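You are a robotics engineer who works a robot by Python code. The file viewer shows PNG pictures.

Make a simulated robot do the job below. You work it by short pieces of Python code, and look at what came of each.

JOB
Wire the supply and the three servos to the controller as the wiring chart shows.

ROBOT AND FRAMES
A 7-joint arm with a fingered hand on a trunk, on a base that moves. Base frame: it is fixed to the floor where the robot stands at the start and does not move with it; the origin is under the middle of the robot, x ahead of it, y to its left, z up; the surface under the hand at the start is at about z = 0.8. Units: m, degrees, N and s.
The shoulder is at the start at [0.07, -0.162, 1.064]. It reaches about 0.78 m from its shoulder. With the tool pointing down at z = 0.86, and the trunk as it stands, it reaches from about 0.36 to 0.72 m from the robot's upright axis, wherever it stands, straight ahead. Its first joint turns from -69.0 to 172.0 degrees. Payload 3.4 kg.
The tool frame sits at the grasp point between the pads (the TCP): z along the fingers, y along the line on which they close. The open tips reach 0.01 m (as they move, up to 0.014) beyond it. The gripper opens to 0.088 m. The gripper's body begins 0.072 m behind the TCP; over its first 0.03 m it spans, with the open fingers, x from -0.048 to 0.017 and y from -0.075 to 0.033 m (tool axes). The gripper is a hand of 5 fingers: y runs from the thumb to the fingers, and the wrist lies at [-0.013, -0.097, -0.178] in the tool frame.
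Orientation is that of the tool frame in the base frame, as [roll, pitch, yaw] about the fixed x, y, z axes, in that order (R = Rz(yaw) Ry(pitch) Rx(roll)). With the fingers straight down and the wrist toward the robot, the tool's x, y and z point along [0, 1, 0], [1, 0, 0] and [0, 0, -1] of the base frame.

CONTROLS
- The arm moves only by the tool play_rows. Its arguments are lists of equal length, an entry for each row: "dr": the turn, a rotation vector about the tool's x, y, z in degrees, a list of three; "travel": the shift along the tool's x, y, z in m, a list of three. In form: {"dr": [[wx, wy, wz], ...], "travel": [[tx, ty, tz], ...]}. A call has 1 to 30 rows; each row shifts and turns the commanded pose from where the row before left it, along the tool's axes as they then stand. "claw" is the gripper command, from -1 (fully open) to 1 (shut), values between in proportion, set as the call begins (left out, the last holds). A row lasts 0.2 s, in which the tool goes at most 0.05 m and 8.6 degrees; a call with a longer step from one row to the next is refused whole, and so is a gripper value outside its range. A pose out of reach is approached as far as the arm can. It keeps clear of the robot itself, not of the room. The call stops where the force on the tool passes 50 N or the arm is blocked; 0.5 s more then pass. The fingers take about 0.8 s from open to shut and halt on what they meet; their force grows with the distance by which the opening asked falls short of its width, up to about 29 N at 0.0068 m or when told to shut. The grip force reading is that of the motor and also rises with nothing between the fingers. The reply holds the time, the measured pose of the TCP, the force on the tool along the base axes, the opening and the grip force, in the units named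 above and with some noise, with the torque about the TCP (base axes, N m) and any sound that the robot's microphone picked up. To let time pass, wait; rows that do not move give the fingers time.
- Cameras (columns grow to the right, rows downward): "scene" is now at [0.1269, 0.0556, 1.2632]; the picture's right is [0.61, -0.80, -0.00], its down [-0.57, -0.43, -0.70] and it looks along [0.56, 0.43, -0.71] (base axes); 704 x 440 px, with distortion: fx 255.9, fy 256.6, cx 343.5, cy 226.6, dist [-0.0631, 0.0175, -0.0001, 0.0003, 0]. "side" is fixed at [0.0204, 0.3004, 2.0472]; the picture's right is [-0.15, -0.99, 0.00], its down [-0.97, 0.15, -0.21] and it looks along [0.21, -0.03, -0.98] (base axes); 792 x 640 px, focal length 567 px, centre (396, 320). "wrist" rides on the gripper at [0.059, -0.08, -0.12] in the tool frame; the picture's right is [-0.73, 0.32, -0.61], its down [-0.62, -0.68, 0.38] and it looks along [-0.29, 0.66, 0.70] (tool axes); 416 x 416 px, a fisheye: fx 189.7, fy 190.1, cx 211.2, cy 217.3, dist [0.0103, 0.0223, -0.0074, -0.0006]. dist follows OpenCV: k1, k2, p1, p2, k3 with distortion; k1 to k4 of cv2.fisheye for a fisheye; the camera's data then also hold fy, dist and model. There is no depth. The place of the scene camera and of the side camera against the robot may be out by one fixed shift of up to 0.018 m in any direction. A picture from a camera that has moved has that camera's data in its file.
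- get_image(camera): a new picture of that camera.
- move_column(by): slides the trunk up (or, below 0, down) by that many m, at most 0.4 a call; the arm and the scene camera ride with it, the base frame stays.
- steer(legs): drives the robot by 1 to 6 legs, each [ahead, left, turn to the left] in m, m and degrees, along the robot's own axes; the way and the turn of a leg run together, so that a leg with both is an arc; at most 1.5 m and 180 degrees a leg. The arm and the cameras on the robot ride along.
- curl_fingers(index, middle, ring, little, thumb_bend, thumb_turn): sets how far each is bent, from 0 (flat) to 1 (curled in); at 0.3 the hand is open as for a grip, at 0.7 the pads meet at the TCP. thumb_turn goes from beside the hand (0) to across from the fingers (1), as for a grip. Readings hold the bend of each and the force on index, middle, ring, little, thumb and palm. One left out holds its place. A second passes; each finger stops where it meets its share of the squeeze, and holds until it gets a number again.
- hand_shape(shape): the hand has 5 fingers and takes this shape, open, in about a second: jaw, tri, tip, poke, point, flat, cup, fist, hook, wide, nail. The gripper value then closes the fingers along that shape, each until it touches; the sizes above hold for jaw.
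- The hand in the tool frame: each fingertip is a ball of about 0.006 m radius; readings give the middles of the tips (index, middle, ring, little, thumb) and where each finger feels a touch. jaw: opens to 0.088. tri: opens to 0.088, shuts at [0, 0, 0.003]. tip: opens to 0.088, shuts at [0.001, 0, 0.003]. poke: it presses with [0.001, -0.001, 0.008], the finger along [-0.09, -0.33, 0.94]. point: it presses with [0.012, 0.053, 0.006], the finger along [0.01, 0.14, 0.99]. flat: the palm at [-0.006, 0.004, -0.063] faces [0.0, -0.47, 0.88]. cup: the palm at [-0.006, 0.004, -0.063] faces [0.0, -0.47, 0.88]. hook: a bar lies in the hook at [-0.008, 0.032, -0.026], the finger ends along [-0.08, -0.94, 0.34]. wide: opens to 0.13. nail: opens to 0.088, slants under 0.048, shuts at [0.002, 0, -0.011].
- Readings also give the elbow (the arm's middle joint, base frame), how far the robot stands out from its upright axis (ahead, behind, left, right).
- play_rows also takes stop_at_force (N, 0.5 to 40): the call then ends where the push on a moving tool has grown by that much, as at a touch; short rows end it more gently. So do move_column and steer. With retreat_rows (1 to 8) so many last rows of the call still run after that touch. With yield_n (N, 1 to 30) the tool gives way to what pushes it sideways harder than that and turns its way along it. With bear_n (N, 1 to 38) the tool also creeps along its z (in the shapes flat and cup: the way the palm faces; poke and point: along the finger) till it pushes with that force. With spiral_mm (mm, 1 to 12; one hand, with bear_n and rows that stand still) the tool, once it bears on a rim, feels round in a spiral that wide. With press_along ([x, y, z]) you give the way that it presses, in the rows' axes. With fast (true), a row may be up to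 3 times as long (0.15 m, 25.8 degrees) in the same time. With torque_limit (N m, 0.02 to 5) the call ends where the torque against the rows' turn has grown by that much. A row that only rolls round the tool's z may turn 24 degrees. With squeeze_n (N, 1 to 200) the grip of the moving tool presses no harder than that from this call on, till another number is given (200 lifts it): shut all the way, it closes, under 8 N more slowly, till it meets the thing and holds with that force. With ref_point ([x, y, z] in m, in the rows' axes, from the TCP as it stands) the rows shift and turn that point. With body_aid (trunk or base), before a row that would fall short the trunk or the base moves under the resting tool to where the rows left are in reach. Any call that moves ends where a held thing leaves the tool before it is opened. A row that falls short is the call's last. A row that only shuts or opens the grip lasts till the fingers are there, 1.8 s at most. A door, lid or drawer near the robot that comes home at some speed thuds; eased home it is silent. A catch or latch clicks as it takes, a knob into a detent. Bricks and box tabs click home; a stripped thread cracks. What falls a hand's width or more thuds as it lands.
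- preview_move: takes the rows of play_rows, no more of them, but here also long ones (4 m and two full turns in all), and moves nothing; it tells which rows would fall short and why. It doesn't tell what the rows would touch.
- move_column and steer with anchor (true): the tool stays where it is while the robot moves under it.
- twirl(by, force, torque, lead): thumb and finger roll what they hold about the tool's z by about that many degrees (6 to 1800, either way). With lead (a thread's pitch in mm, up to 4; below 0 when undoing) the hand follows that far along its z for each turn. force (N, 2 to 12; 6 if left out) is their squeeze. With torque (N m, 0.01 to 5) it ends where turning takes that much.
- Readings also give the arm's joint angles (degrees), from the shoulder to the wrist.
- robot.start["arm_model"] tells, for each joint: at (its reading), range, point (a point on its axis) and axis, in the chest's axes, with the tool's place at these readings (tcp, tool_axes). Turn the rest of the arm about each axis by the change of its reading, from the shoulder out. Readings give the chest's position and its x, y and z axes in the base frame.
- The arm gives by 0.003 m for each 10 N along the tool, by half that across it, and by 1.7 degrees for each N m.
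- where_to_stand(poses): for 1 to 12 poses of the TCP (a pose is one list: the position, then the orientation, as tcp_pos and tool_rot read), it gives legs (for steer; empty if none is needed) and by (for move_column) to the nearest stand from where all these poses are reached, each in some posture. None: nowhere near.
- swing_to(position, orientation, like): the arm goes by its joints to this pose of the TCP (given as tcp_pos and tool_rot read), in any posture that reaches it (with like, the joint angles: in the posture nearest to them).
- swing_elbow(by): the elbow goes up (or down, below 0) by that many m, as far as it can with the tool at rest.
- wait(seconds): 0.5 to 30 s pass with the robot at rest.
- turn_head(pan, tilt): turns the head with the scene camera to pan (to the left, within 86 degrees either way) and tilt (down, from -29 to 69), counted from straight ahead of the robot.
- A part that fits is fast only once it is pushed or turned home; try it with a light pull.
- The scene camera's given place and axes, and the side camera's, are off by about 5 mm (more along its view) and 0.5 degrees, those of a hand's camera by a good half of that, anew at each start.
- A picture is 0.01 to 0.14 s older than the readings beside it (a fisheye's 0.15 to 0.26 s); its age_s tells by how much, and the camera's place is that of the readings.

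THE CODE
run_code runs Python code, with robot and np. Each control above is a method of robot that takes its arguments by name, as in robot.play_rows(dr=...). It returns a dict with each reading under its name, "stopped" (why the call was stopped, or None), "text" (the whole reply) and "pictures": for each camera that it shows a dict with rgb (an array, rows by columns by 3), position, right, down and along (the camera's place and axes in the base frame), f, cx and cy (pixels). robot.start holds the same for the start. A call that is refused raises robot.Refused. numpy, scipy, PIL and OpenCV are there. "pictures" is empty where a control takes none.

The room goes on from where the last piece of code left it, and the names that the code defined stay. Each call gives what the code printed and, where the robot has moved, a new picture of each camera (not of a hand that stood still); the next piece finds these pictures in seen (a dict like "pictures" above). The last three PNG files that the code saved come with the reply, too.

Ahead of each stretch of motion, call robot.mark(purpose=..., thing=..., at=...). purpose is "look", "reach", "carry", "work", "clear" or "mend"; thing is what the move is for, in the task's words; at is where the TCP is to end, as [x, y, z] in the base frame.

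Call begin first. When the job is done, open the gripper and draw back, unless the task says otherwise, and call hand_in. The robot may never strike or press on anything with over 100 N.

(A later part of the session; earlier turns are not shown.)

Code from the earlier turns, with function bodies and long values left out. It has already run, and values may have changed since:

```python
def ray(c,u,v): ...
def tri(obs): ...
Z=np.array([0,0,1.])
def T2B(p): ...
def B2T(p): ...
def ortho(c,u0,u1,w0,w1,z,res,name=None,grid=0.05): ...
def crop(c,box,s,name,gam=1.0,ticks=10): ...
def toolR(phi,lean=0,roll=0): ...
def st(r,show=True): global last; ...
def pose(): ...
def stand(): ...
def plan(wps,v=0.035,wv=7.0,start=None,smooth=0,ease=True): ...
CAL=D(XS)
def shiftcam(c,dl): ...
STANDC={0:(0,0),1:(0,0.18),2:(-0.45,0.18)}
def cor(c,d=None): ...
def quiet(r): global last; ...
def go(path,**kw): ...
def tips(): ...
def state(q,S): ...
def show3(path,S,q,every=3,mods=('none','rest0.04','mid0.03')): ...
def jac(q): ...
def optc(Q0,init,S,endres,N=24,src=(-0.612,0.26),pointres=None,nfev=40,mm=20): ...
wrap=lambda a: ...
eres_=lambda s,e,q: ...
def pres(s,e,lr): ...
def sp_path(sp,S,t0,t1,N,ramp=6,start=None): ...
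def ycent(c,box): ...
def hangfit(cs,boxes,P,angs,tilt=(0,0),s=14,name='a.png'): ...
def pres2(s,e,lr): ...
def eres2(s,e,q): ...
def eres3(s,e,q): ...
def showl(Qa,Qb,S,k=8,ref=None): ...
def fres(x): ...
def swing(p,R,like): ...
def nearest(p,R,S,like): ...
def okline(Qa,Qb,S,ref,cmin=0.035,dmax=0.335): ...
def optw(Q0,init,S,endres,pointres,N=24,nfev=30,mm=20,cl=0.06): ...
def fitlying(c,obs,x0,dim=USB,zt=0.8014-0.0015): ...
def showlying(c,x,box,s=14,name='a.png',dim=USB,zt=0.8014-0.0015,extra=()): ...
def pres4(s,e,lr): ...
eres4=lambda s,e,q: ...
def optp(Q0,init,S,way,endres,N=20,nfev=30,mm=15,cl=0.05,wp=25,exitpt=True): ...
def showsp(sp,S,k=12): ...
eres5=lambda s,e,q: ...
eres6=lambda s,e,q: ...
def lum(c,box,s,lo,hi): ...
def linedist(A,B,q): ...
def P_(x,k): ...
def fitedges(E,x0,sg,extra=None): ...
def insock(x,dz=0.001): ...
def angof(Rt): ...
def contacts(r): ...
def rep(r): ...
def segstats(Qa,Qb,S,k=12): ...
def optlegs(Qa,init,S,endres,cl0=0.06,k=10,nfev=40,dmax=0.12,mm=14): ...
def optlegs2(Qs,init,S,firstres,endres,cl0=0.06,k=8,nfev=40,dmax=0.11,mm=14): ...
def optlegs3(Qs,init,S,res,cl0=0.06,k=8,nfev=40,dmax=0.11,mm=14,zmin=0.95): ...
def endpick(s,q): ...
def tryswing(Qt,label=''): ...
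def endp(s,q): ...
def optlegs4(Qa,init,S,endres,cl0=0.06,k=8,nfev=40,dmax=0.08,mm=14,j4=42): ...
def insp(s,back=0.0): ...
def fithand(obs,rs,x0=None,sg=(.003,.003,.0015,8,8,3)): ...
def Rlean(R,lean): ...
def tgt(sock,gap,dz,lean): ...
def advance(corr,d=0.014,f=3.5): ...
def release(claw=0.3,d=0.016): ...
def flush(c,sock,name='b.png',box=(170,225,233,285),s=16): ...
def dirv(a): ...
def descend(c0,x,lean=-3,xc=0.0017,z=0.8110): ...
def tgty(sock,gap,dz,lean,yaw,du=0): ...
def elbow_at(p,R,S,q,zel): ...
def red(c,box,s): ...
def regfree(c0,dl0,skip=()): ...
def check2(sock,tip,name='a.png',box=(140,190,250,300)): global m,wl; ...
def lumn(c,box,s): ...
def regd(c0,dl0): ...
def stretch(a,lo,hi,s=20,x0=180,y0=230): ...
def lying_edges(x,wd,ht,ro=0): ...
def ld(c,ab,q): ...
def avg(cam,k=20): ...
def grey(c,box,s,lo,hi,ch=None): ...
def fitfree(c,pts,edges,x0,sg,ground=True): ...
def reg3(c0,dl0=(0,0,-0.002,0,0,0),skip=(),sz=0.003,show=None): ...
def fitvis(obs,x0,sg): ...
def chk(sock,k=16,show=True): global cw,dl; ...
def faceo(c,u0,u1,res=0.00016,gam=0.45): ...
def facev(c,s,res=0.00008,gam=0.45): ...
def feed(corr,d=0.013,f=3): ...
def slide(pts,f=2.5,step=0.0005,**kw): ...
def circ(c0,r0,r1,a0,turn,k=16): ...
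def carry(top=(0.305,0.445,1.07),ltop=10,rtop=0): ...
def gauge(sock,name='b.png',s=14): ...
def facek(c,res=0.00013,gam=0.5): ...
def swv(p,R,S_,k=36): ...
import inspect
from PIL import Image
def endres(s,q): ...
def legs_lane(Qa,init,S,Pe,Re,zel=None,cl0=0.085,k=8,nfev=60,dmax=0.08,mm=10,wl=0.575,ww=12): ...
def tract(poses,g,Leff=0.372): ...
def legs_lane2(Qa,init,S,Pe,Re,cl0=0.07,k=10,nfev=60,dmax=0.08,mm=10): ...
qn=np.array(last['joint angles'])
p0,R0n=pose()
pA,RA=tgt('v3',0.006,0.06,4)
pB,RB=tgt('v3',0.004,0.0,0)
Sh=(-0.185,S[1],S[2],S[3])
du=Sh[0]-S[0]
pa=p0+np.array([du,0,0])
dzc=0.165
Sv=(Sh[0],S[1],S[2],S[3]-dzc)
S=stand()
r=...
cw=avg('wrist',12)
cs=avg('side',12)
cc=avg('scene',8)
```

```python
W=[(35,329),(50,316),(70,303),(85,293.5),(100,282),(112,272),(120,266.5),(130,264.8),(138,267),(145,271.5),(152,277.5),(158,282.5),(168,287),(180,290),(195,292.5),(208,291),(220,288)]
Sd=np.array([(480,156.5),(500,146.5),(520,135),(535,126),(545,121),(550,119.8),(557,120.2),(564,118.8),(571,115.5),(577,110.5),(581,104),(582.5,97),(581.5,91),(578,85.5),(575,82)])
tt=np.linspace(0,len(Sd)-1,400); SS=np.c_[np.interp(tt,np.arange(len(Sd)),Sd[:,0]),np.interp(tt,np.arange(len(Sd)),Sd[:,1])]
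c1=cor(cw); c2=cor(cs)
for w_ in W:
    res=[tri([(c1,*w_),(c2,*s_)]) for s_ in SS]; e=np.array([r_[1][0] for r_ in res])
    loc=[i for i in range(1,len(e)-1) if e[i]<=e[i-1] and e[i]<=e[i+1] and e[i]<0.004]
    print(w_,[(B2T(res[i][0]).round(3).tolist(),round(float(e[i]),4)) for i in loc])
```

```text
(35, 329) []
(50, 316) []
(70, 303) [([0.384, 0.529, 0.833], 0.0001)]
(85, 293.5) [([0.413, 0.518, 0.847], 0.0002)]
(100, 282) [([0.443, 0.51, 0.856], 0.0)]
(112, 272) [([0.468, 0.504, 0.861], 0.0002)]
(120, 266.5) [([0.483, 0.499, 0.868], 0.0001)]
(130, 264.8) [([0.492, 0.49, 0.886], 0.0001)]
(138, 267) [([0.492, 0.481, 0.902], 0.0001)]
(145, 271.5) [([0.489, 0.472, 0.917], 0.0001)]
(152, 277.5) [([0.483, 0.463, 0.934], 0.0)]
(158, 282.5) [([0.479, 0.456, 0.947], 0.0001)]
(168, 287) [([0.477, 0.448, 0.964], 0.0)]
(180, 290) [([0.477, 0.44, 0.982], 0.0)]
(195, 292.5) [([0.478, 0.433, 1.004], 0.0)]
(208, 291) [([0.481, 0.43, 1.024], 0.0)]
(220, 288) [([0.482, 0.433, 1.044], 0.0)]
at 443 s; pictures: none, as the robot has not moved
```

```python
robot.mark(purpose='carry',thing='green lead plug to the WRIST servo',at=T2B(pB).tolist())
r=go(plan([((0.44,0.485,1.068),toolR(93,4,2))],v=0.025))
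S=stand(); qn=np.array(last['joint angles']); p0,R0n=pose(); Sv=(S[0],S[1],S[2],S[3]-dzc)
best=None
for by in (0.05,0.06,0.07,0.08):
    qb=elbow_at(p0,R0n,S,qn,state(qn,S)['el'][2]+by)
    car2=plan([(pA+np.array([-0.02,0.004,0.008]),RA),(pB+Z*0.025,Rlean(RB,2)),(pB,RB)],start=(p0-Z*dzc,R0n),v=0.015,smooth=6)
    e=show3(car2,Sv,qb,every=0,mods=('none',))[0]
    if best is None or abs(e[2]-123)<best[0]: best=(abs(e[2]-123),by)
print(best)
r=robot.swing_elbow(by=best[1]); st(r); tips()
```

```text
t 444.4 stop  p [0.441  0.4845 1.0684] phi 93.0 zdir [-0.028 -0.073 -0.997] F [-0.9 -0.3 -1.1] w 0.0099 gf 11.9
   q [56.6, 15.7, 93.0, 80.7, -54.5, -55.7, -12.0] el [0.085 0.489 1.263] stand [-0.184  0.178 90.042  1.422]
none min room 0.038 self 0.163 lead 0.045 0.107 at [10  0  5  4] margin 32 at 10 err 0.000 end [ 57.  29. 115.  65. -59. -38. -18.] [0.15 0.46 1.11]
none min room 0.039 self 0.166 lead 0.045 0.107 at [7 0 5 4] margin 29 at 10 err 0.000 end [ 59.  30. 118.  65. -60. -36. -20.] [0.15 0.46 1.11]
none min room 0.039 self 0.169 lead 0.045 0.107 at [7 0 5 4] margin 27 at 10 err 0.000 end [ 61.  31. 120.  65. -62. -34. -22.] [0.16 0.46 1.12]
none min room 0.039 self 0.172 lead 0.045 0.107 at [7 0 5 4] margin 24 at 10 err 0.000 end [ 63.  32. 123.  65. -64. -32. -24.] [0.16 0.46 1.13]
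(np.float64(0.47893959500932226), 0.08)
t 445.4 stop None p [0.4414 0.4841 1.0685] phi 93.0 zdir [-0.028 -0.073 -0.997] F [ 0.4  0.  -0.2] w 0.0099 gf 11.8
   q [75.1, 19.6, 111.8, 80.9, -66.6, -37.5, -26.2] el [0.099 0.52  1.338] stand [-0.183  0.179 90.046  1.422]
   tips [0.0063, 0.0079, 0.0028] [0.0004, -0.0132, 0.0035] touch [[0.0065, 0.0073, 0.0027], [-0.0081, 0.0071, 0.0033], None, None, [-0.0002, -0.0086, 0.0027]] [5.8, 5.1, 0.0, 0.0, 11.0, 0.1]
at 445 s; pictures: scene, wrist, side
```

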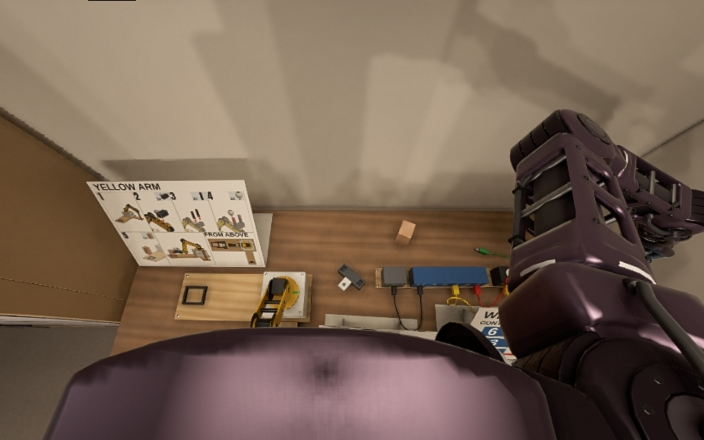

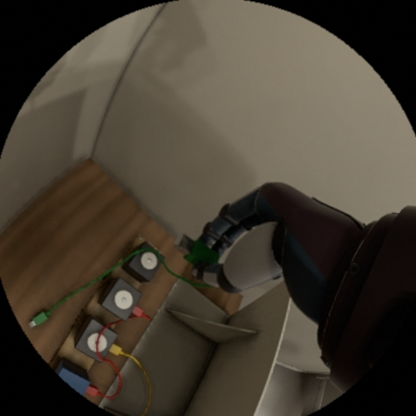

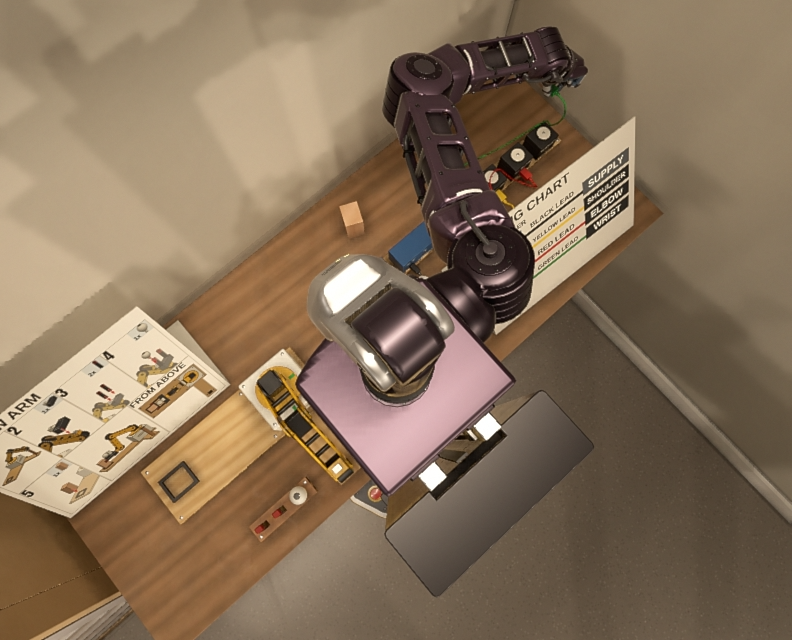

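```python
cw=avg('wrist',12); cs=avg('side',12)
crop(cw,(20,220,250,350),7,'a.png',gam=0.5,ticks=10)
crop(cs,(470,60,610,190),9,'b.png',gam=0.6,ticks=10)
```

```text
at 445 s; pictures: a.png, b.png
```

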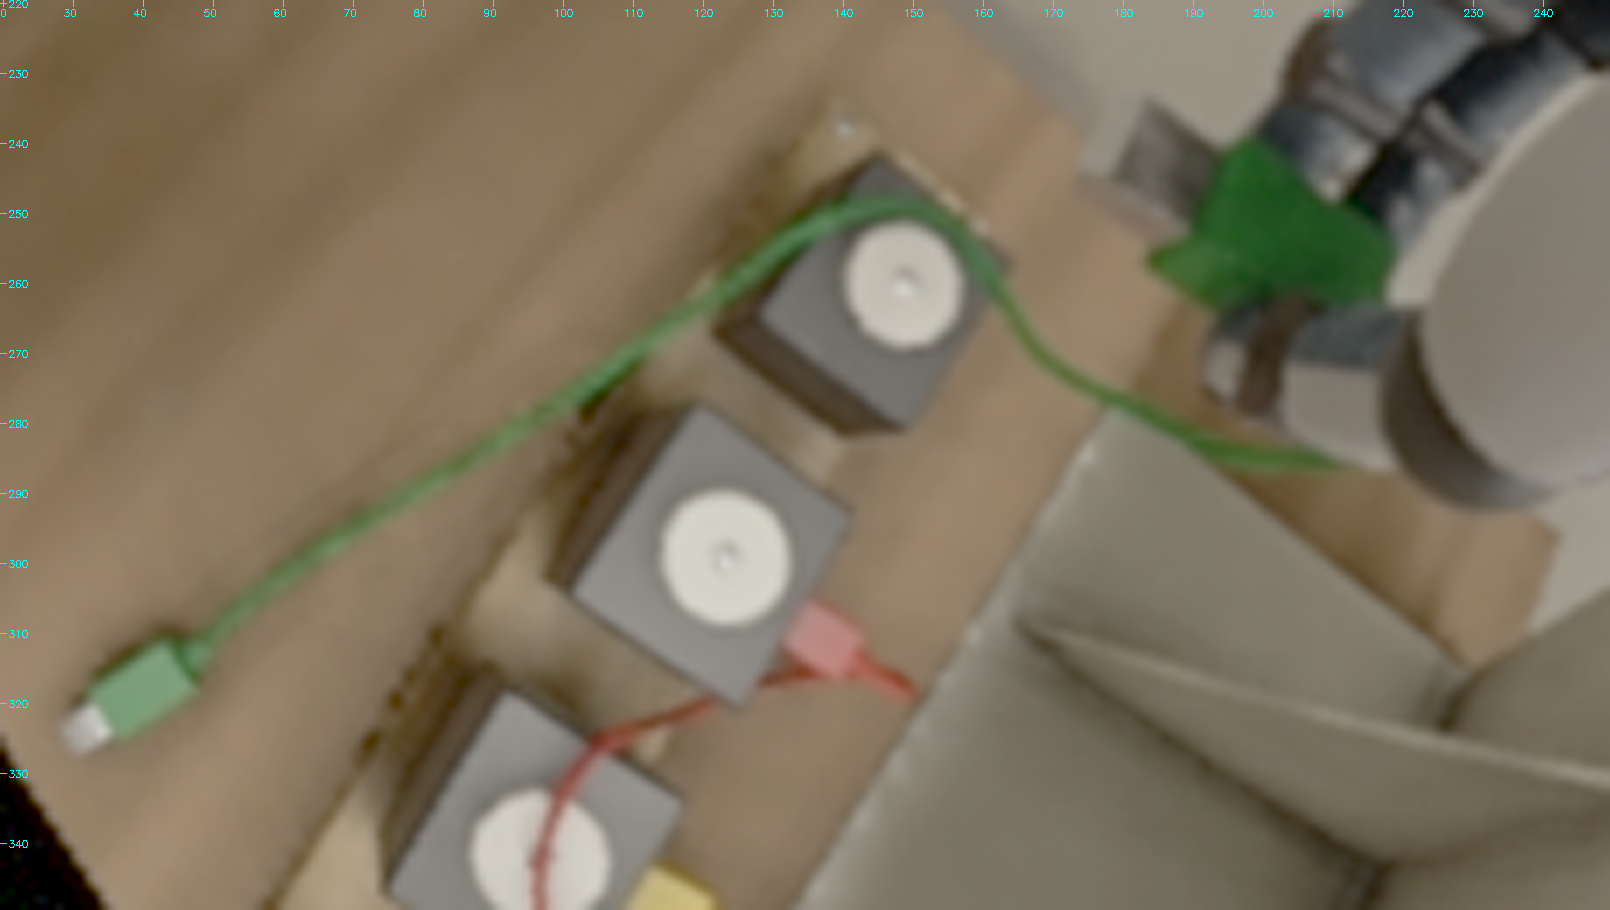

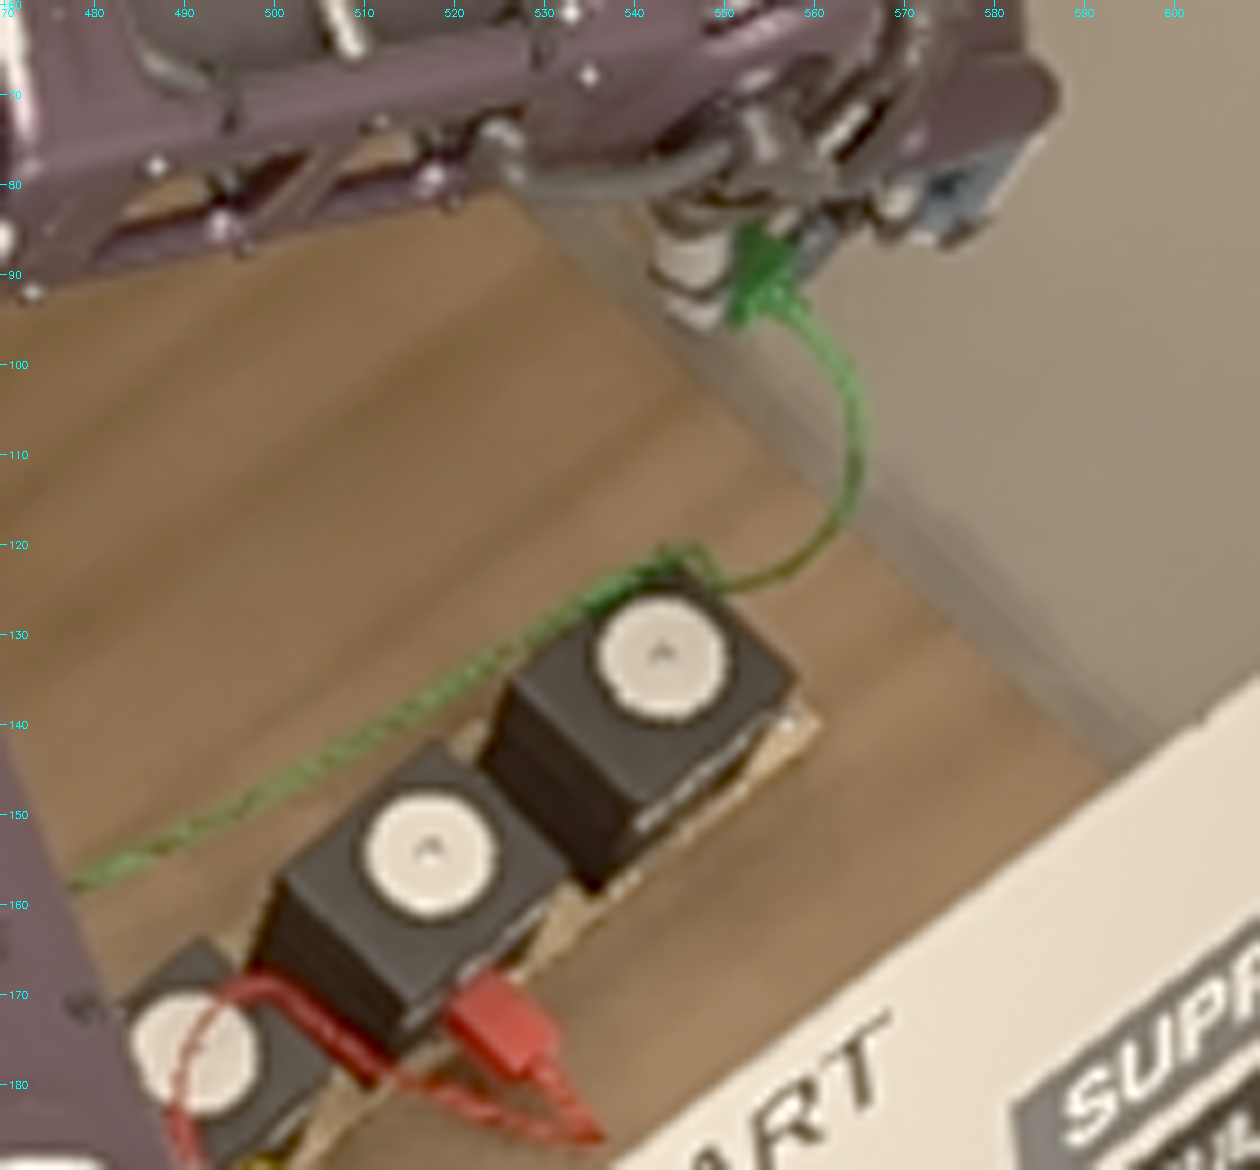

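```python
S=stand(); qn=np.array(last['joint angles'])
back=plan([((0.43,0.59,1.06),toolR(95,2,2))],v=0.03)
e=show3(back,S,qn,every=0,mods=('none',))[0]
Sv=(S[0],S[1],S[2],S[3]-dzc); pl=back[-1][0]-Z*dzc
fw=plan([((0.432,0.47,0.897),toolR(92,5,2)),((0.436,0.428,0.892),RA),(pA-Z*0.004,RA),(pB+Z*0.025,Rlean(RB,2)),(pB,RB)],start=(pl,back[-1][1]),v=0.02,smooth=6)
show3(fw,Sv,e,every=0,mods=('none',))
robot.mark(purpose='carry',thing='green lead plug to the WRIST servo',at=T2B(pB).tolist())
r=go(back)
if not r['stopped']:
    r=robot.move_column(by=-dzc); st(r); tips()
cw=avg('wrist',12); cs=avg('side',12)
crop(cw,(60,170,330,400),6,'a.png',gam=0.5,ticks=20)
crop(cs,(440,60,600,200),9,'b.png',gam=0.6,ticks=10)
```

```text
none min room 0.066 self 0.167 lead 0.103 0.107 at [4 4 0 0] margin 35 at 0 err 0.000 end [ 73.  19. 109.  60. -87. -36.   4.] [0.1  0.52 1.33]
none min room 0.039 self 0.167 lead 0.041 0.107 at [11  0  8  9] margin 24 at 13 err 0.000 end [ 63.  32. 123.  65. -64. -32. -24.] [0.16 0.46 1.13]
t 446.9 stop  p [0.4278 0.5918 1.0608] phi 95.1 zdir [-0.033 -0.04  -0.999] F [ 0.2  0.1 -0.5] w 0.0102 gf 12.5
   q [72.7, 18.2, 107.6, 60.3, -86.4, -37.0, 5.0] el [0.097 0.515 1.328] stand [-0.184  0.178 90.042  1.423]
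t 449.4 stop None p [0.4269 0.5906 0.8954] phi 95.1 zdir [-0.033 -0.04  -0.999] F [-0.1  0.6 -0.5] w 0.0102 gf 11.9
   q [73.2, 18.4, 108.4, 60.4, -87.0, -36.3, 4.7] el [0.097 0.517 1.165] stand [-0.186  0.177 90.046  1.257]
   tips [0.0076, 0.0106, 0.0029] [0.0019, -0.0122, 0.0017] touch [[0.0077, 0.0065, 0.0023], [-0.0066, 0.0083, 0.0036], None, None, [0.0017, -0.0087, 0.0018]] [6.5, 5.2, 0.1, 0.0, 11.7, 0.1]
at 449 s; pictures: scene, wrist, side, a.png, b.png
```

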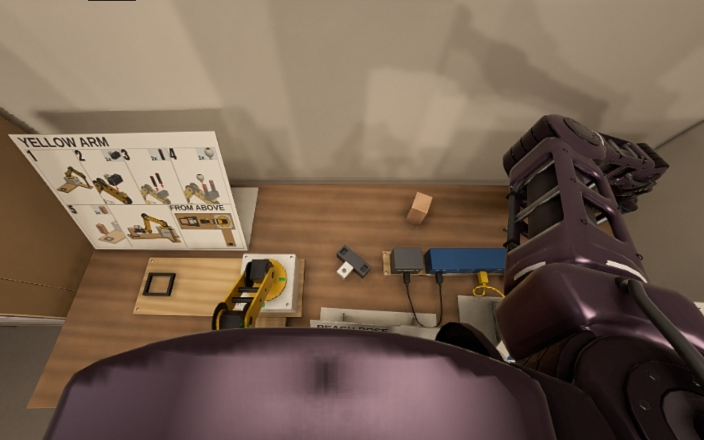

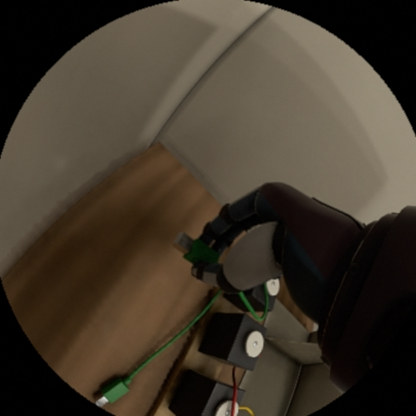

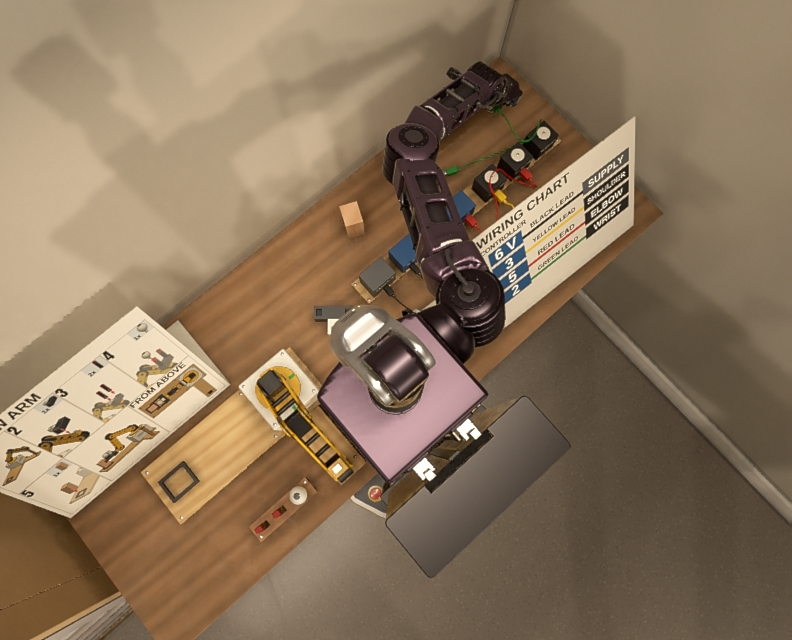

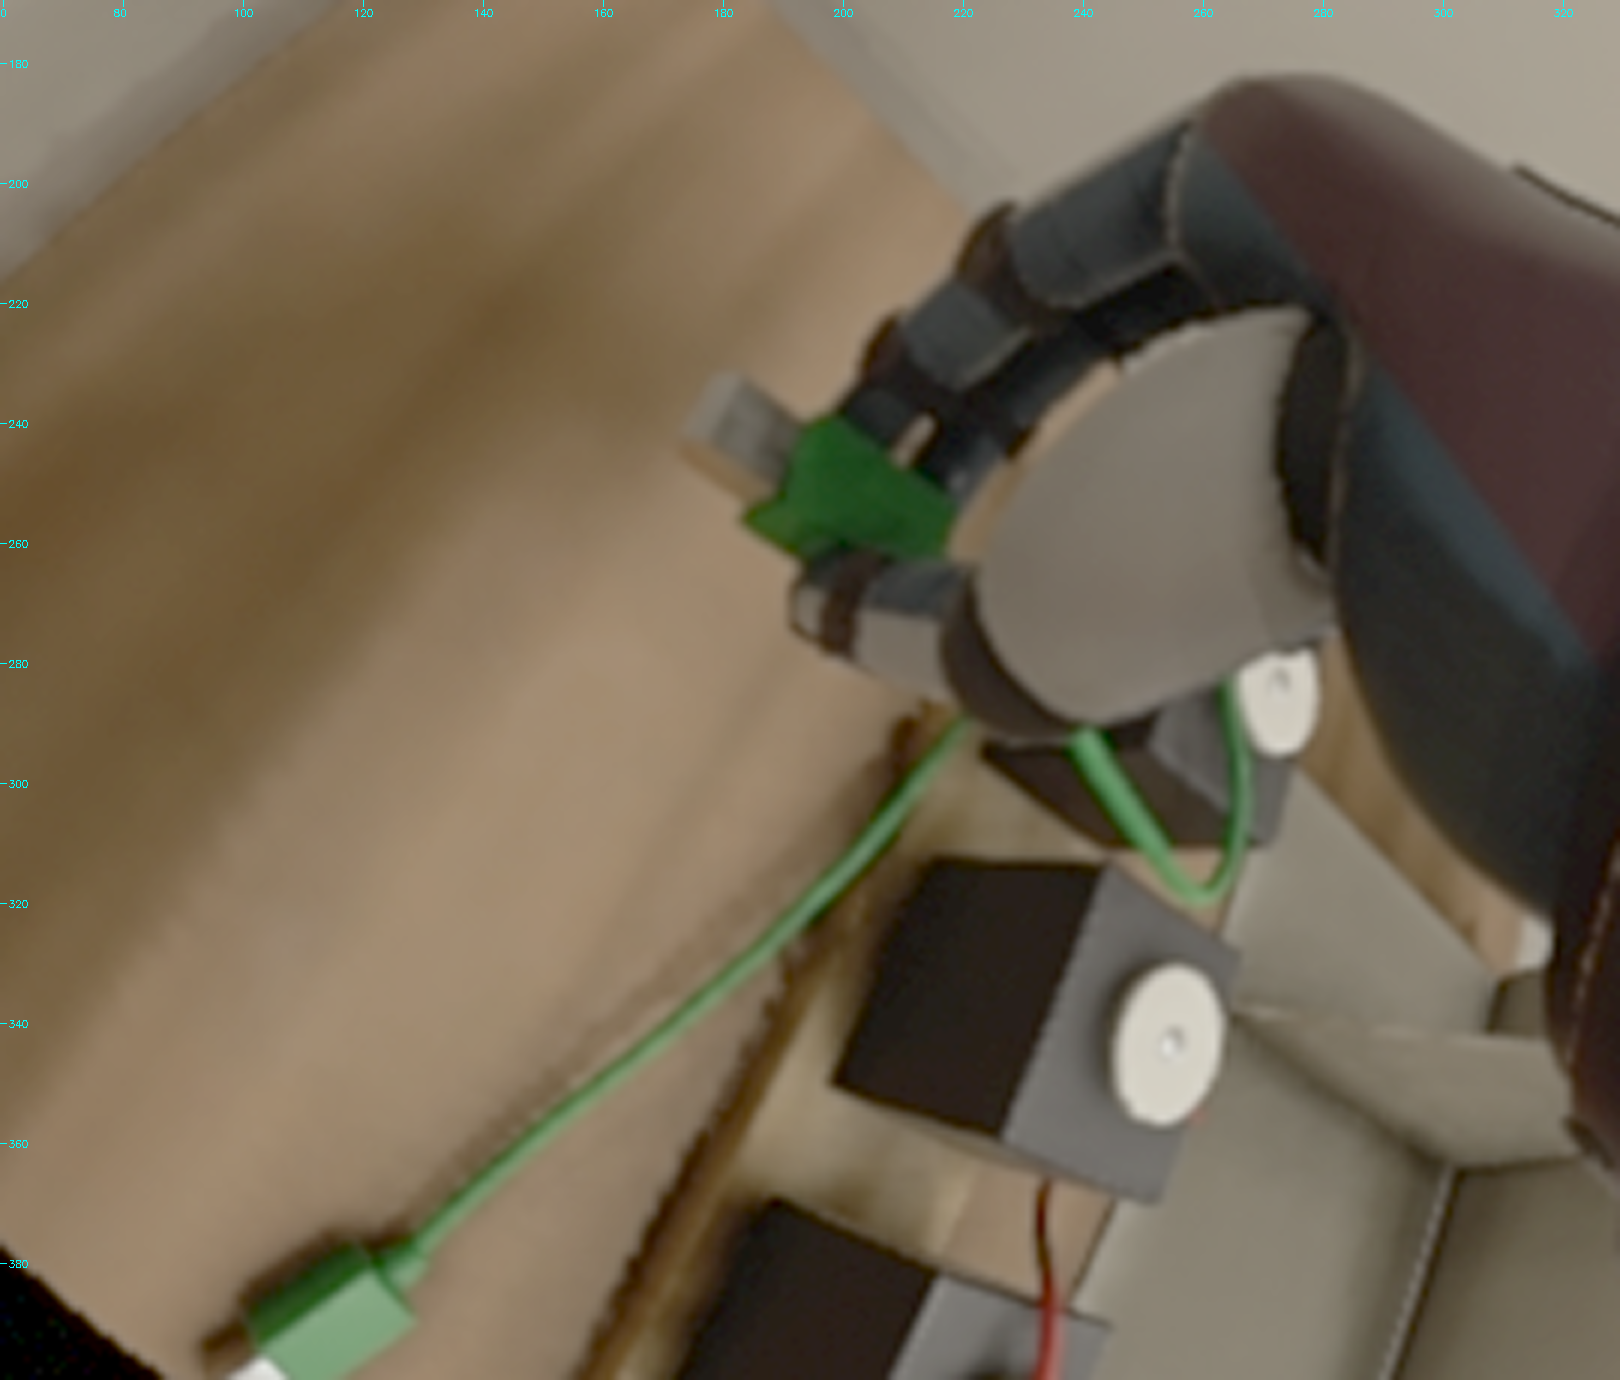

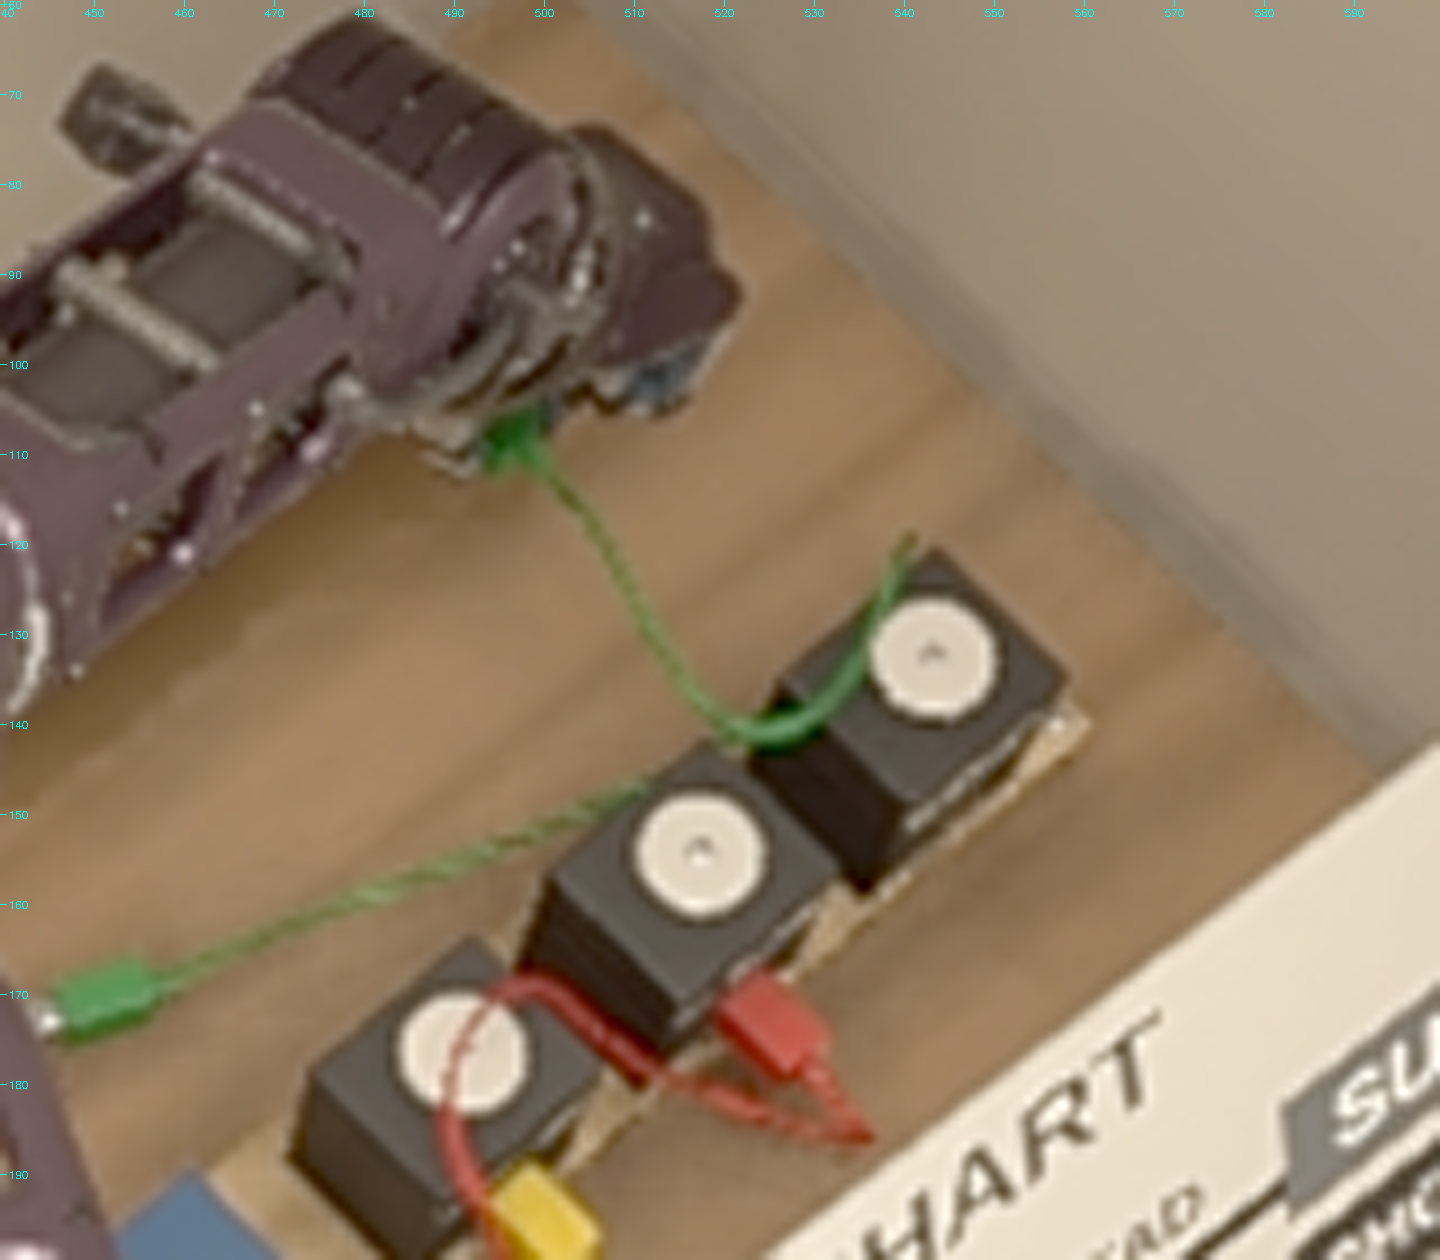

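```python
S=stand(); qn=np.array(last['joint angles'])
fw=plan([((0.412,0.50,0.90),toolR(93,4,2)),((0.418,0.421,0.897),toolR(90,6,3)),((0.44,0.417,0.87),toolR(89,5,3))],v=0.025,smooth=6)
e=show3(fw,S,qn,every=0,mods=('none',))[0]
print([p.round(3).tolist() for p,_ in fw[-5:]])
r=go(fw); tips()
cw=avg('wrist',12); cs=avg('side',12)
crop(cw,(110,160,330,380),6,'a.png',gam=0.45,ticks=20)
crop(cs,(470,90,610,210),9,'b.png',gam=0.6,ticks=10)
```

```text
none min room 0.029 self 0.165 lead 0.026 0.107 at [9 4 9 7] margin 30 at 9 err 0.000 end [ 69.  24. 117.  83. -57. -38. -35.] [0.12 0.5  1.15]
[[0.414, 0.469, 0.899], [0.416, 0.446, 0.898], [0.42, 0.425, 0.895], [0.433, 0.418, 0.879], [0.44, 0.417, 0.87]]
t 452.3 stop  p [0.4414 0.4192 0.8677] phi 89.2 zdir [-0.052 -0.088 -0.995] F [ 0.2 -0.   0.3] w 0.0101 gf 12.4
   q [68.6, 23.0, 116.1, 83.6, -57.0, -38.9, -33.6] el [0.117 0.501 1.145] stand [-0.185  0.177 90.042  1.257]
   tips [0.0076, 0.0106, 0.0029] [0.0001, -0.0119, 0.0024] touch [[0.0069, 0.0076, 0.0027], [-0.0072, 0.007, 0.0025], None, None, [0.0001, -0.0092, 0.0022]] [5.9, 5.4, 0.0, 0.1, 11.5, 0.0]
at 452 s; pictures: scene, wrist, side, a.png, b.png
```

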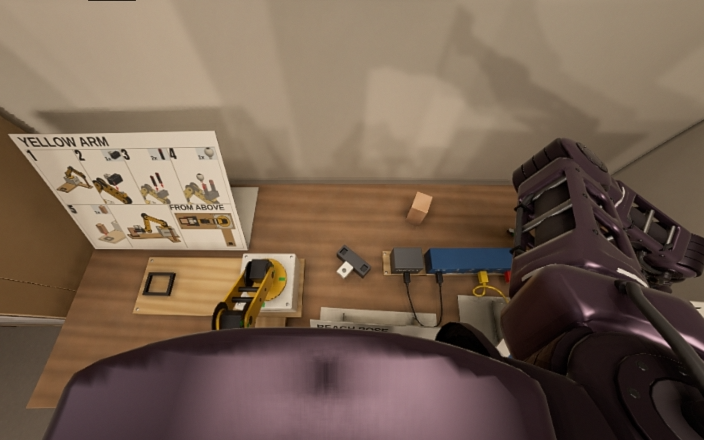

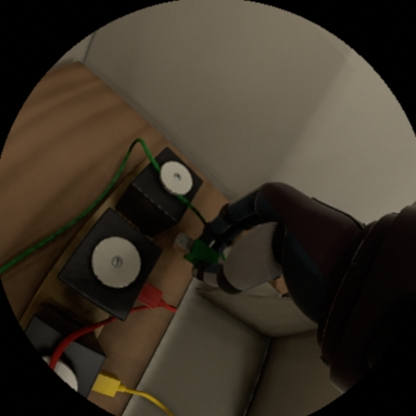

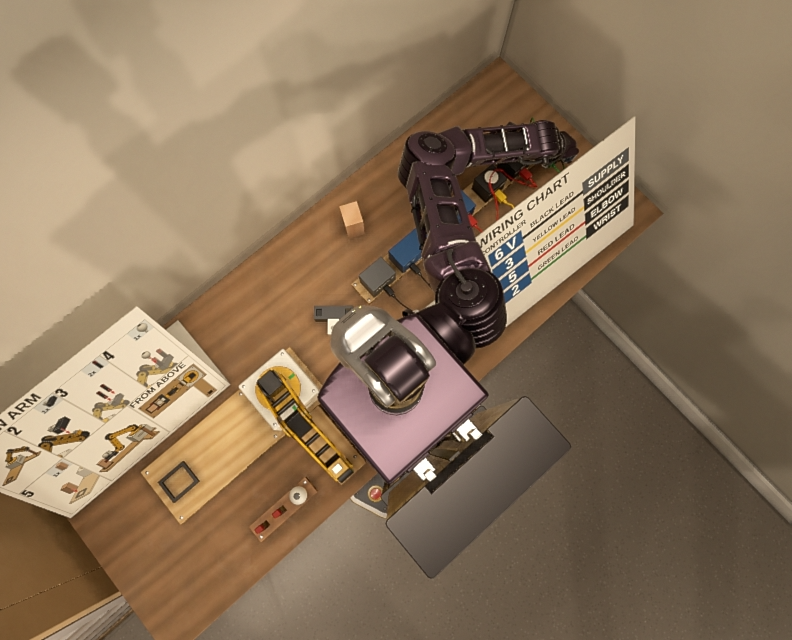

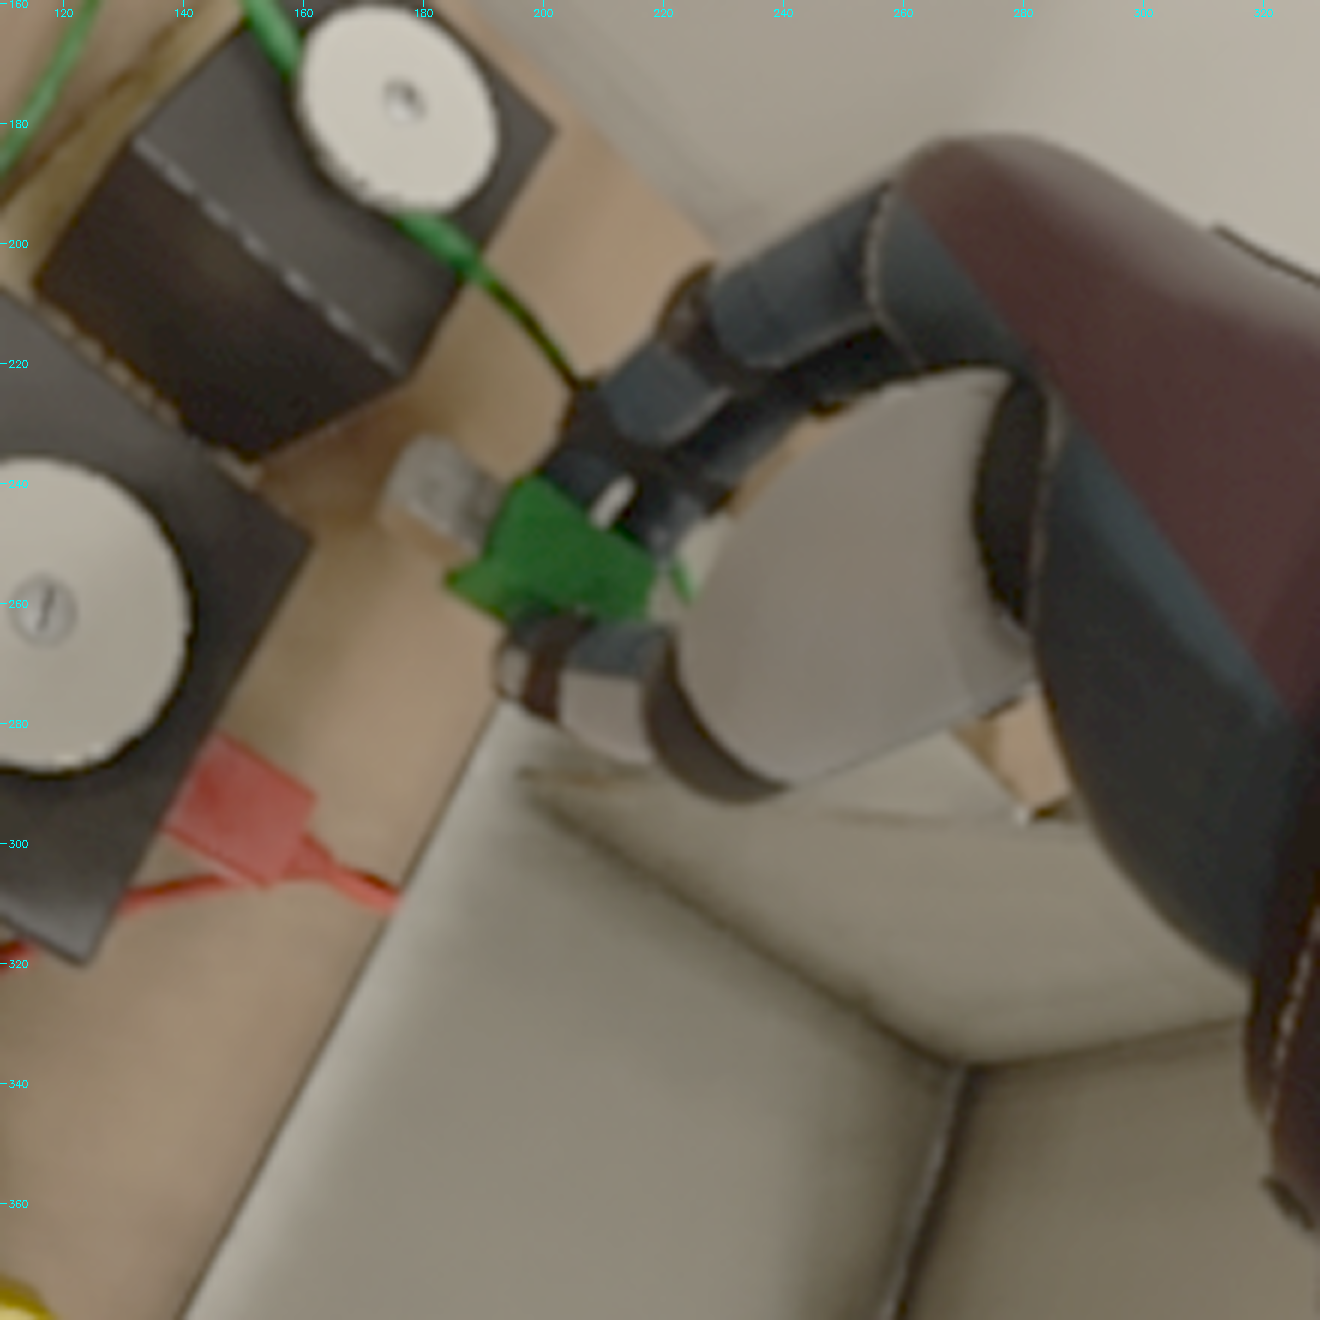

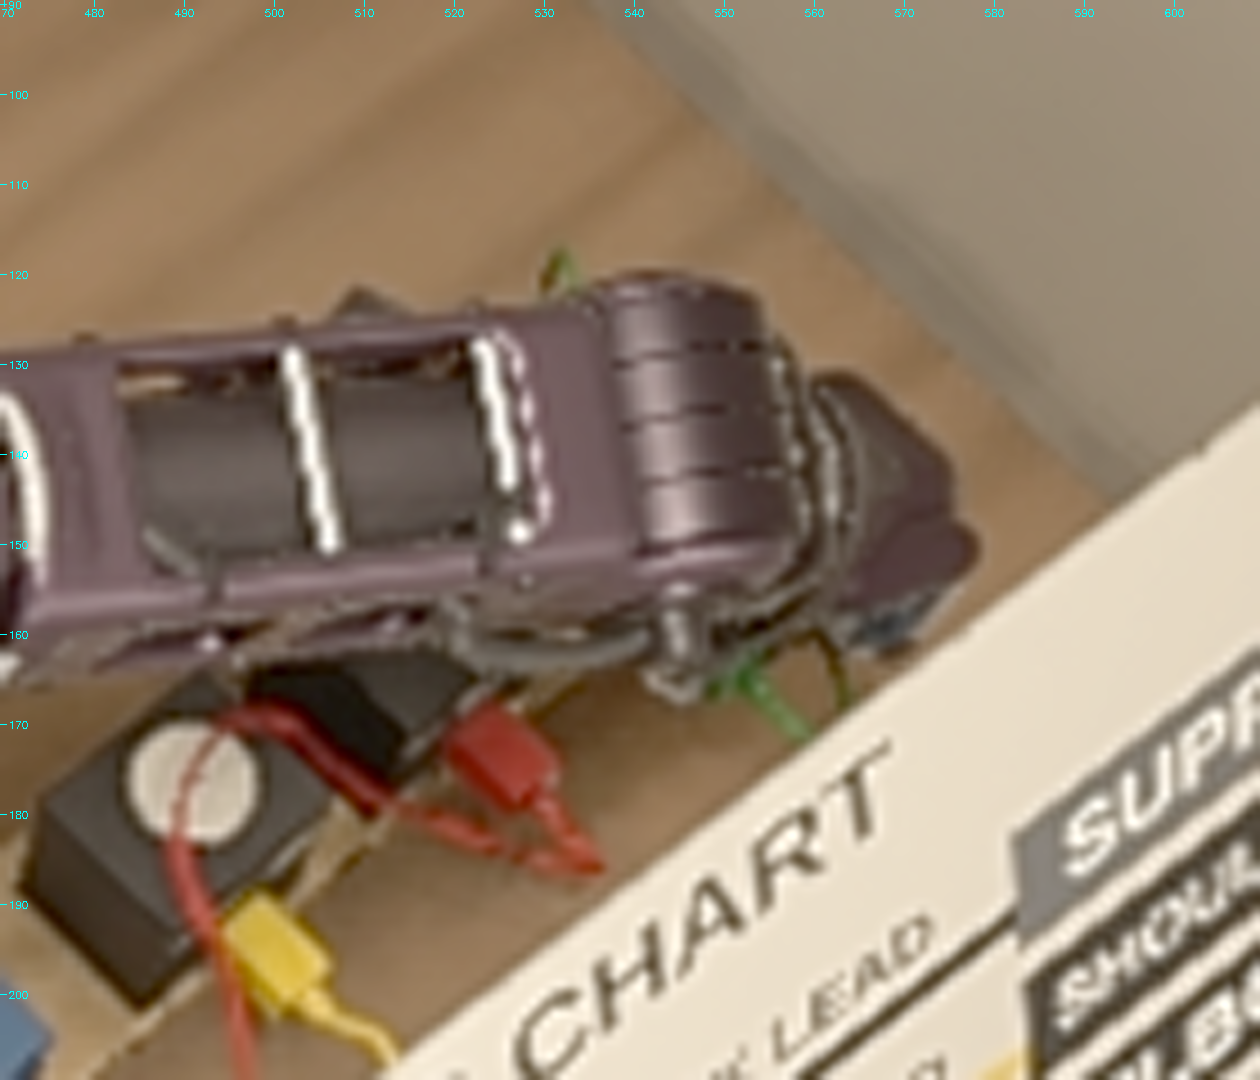

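```python
cw=avg('wrist',24); dl=reg3(cw,sz=0.002); c1=shiftcam(cor(cw),dl); c2=cor(cs); print(dl)
crop(cw,(140,130,240,280),9,'a.png',gam=0.4,ticks=10)
crop(cs,(540,145,580,180),30,'b.png',gam=0.5,ticks=5)
Wc=np.array([(176,196),(187,204),(197,213.5),(205,223),(214,238),(222,255),(225,262)],float)
tt=np.linspace(0,len(Wc)-1,200); WW=np.c_[np.interp(tt,np.arange(len(Wc)),Wc[:,0]),np.interp(tt,np.arange(len(Wc)),Wc[:,1])]
for s_ in [(559.5,160),(561.5,163),(563,167.5)]:
    res=[tri([(c1,*w_),(c2,*s_)]) for w_ in WW]; e=np.array([r_[1][0] for r_ in res]); i=e.argmin(); print(s_,WW[i].round(),B2T(res[i][0]).round(3),e[i].round(4))
def onz(c,u,v,z):
    d=ray(c,u,v); o=c['position']; return B2T(o+d*(z-o[2])/d[2])
for w_ in [(157,168),(176,196),(187,204)]: print(w_,onz(c1,*w_,0.866).round(3))
for w_ in [(197,213.5),(205,223),(222,255)]: print(w_,[onz(c1,*w_,z).round(3).tolist() for z in (0.86,0.845,0.83,0.81)])
for w_ in [(132,183),(176,223),(202,181)]: print('corner',onz(c1,*w_,0.864).round(3))
```

```text
[-0.07 -0.22 -0.83 -0.01  0.   -0.24] [0.22 0.23 0.19] TCP [0.4432 0.4192 0.8673] raw [0.4436 0.4197 0.8681] [('V1tF', -0.1), ('V1tR', 0.8), ('V1vFR', 0.4), ('V1vBR', -0.6), ('V1bR', -0.8), ('V2tF', 0.2), ('V2tB', 0.1), ('V2tL', -0.2), ('V2tR', -0.1), ('V3tF', 0.2), ('V3tB', -0.2), ('V3tL', -0.3), ('V3tR', 0.3), ('V3vFL', -0.8), ('V3vBL', 0.6), ('V3bL', 0.1)]
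[-0.0001 -0.0002 -0.0008 -0.0077  0.003  -0.2366]
(559.5, 160) [216. 242.] [0.471 0.406 0.852] 0.0
(561.5, 163) [218. 247.] [0.472 0.398 0.847] 0.0001
(563, 167.5) [222. 256.] [0.467 0.388 0.846] 0.0
(157, 168) [0.476 0.493 0.866]
(176, 196) [0.468 0.467 0.866]
(187, 204) [0.47  0.455 0.866]
(197, 213.5) [[0.474, 0.441, 0.86], [0.487, 0.435, 0.845], [0.499, 0.429, 0.83], [0.515, 0.421, 0.81]]
(205, 223) [[0.473, 0.429, 0.86], [0.485, 0.422, 0.845], [0.497, 0.415, 0.83], [0.513, 0.405, 0.81]]
(222, 255) [[0.458, 0.399, 0.86], [0.468, 0.388, 0.845], [0.479, 0.377, 0.83], [0.492, 0.363, 0.81]]
corner [0.451 0.499 0.864]
corner [0.45  0.454 0.864]
corner [0.505 0.454 0.864]
at 452 s; pictures: a.png, b.png
```

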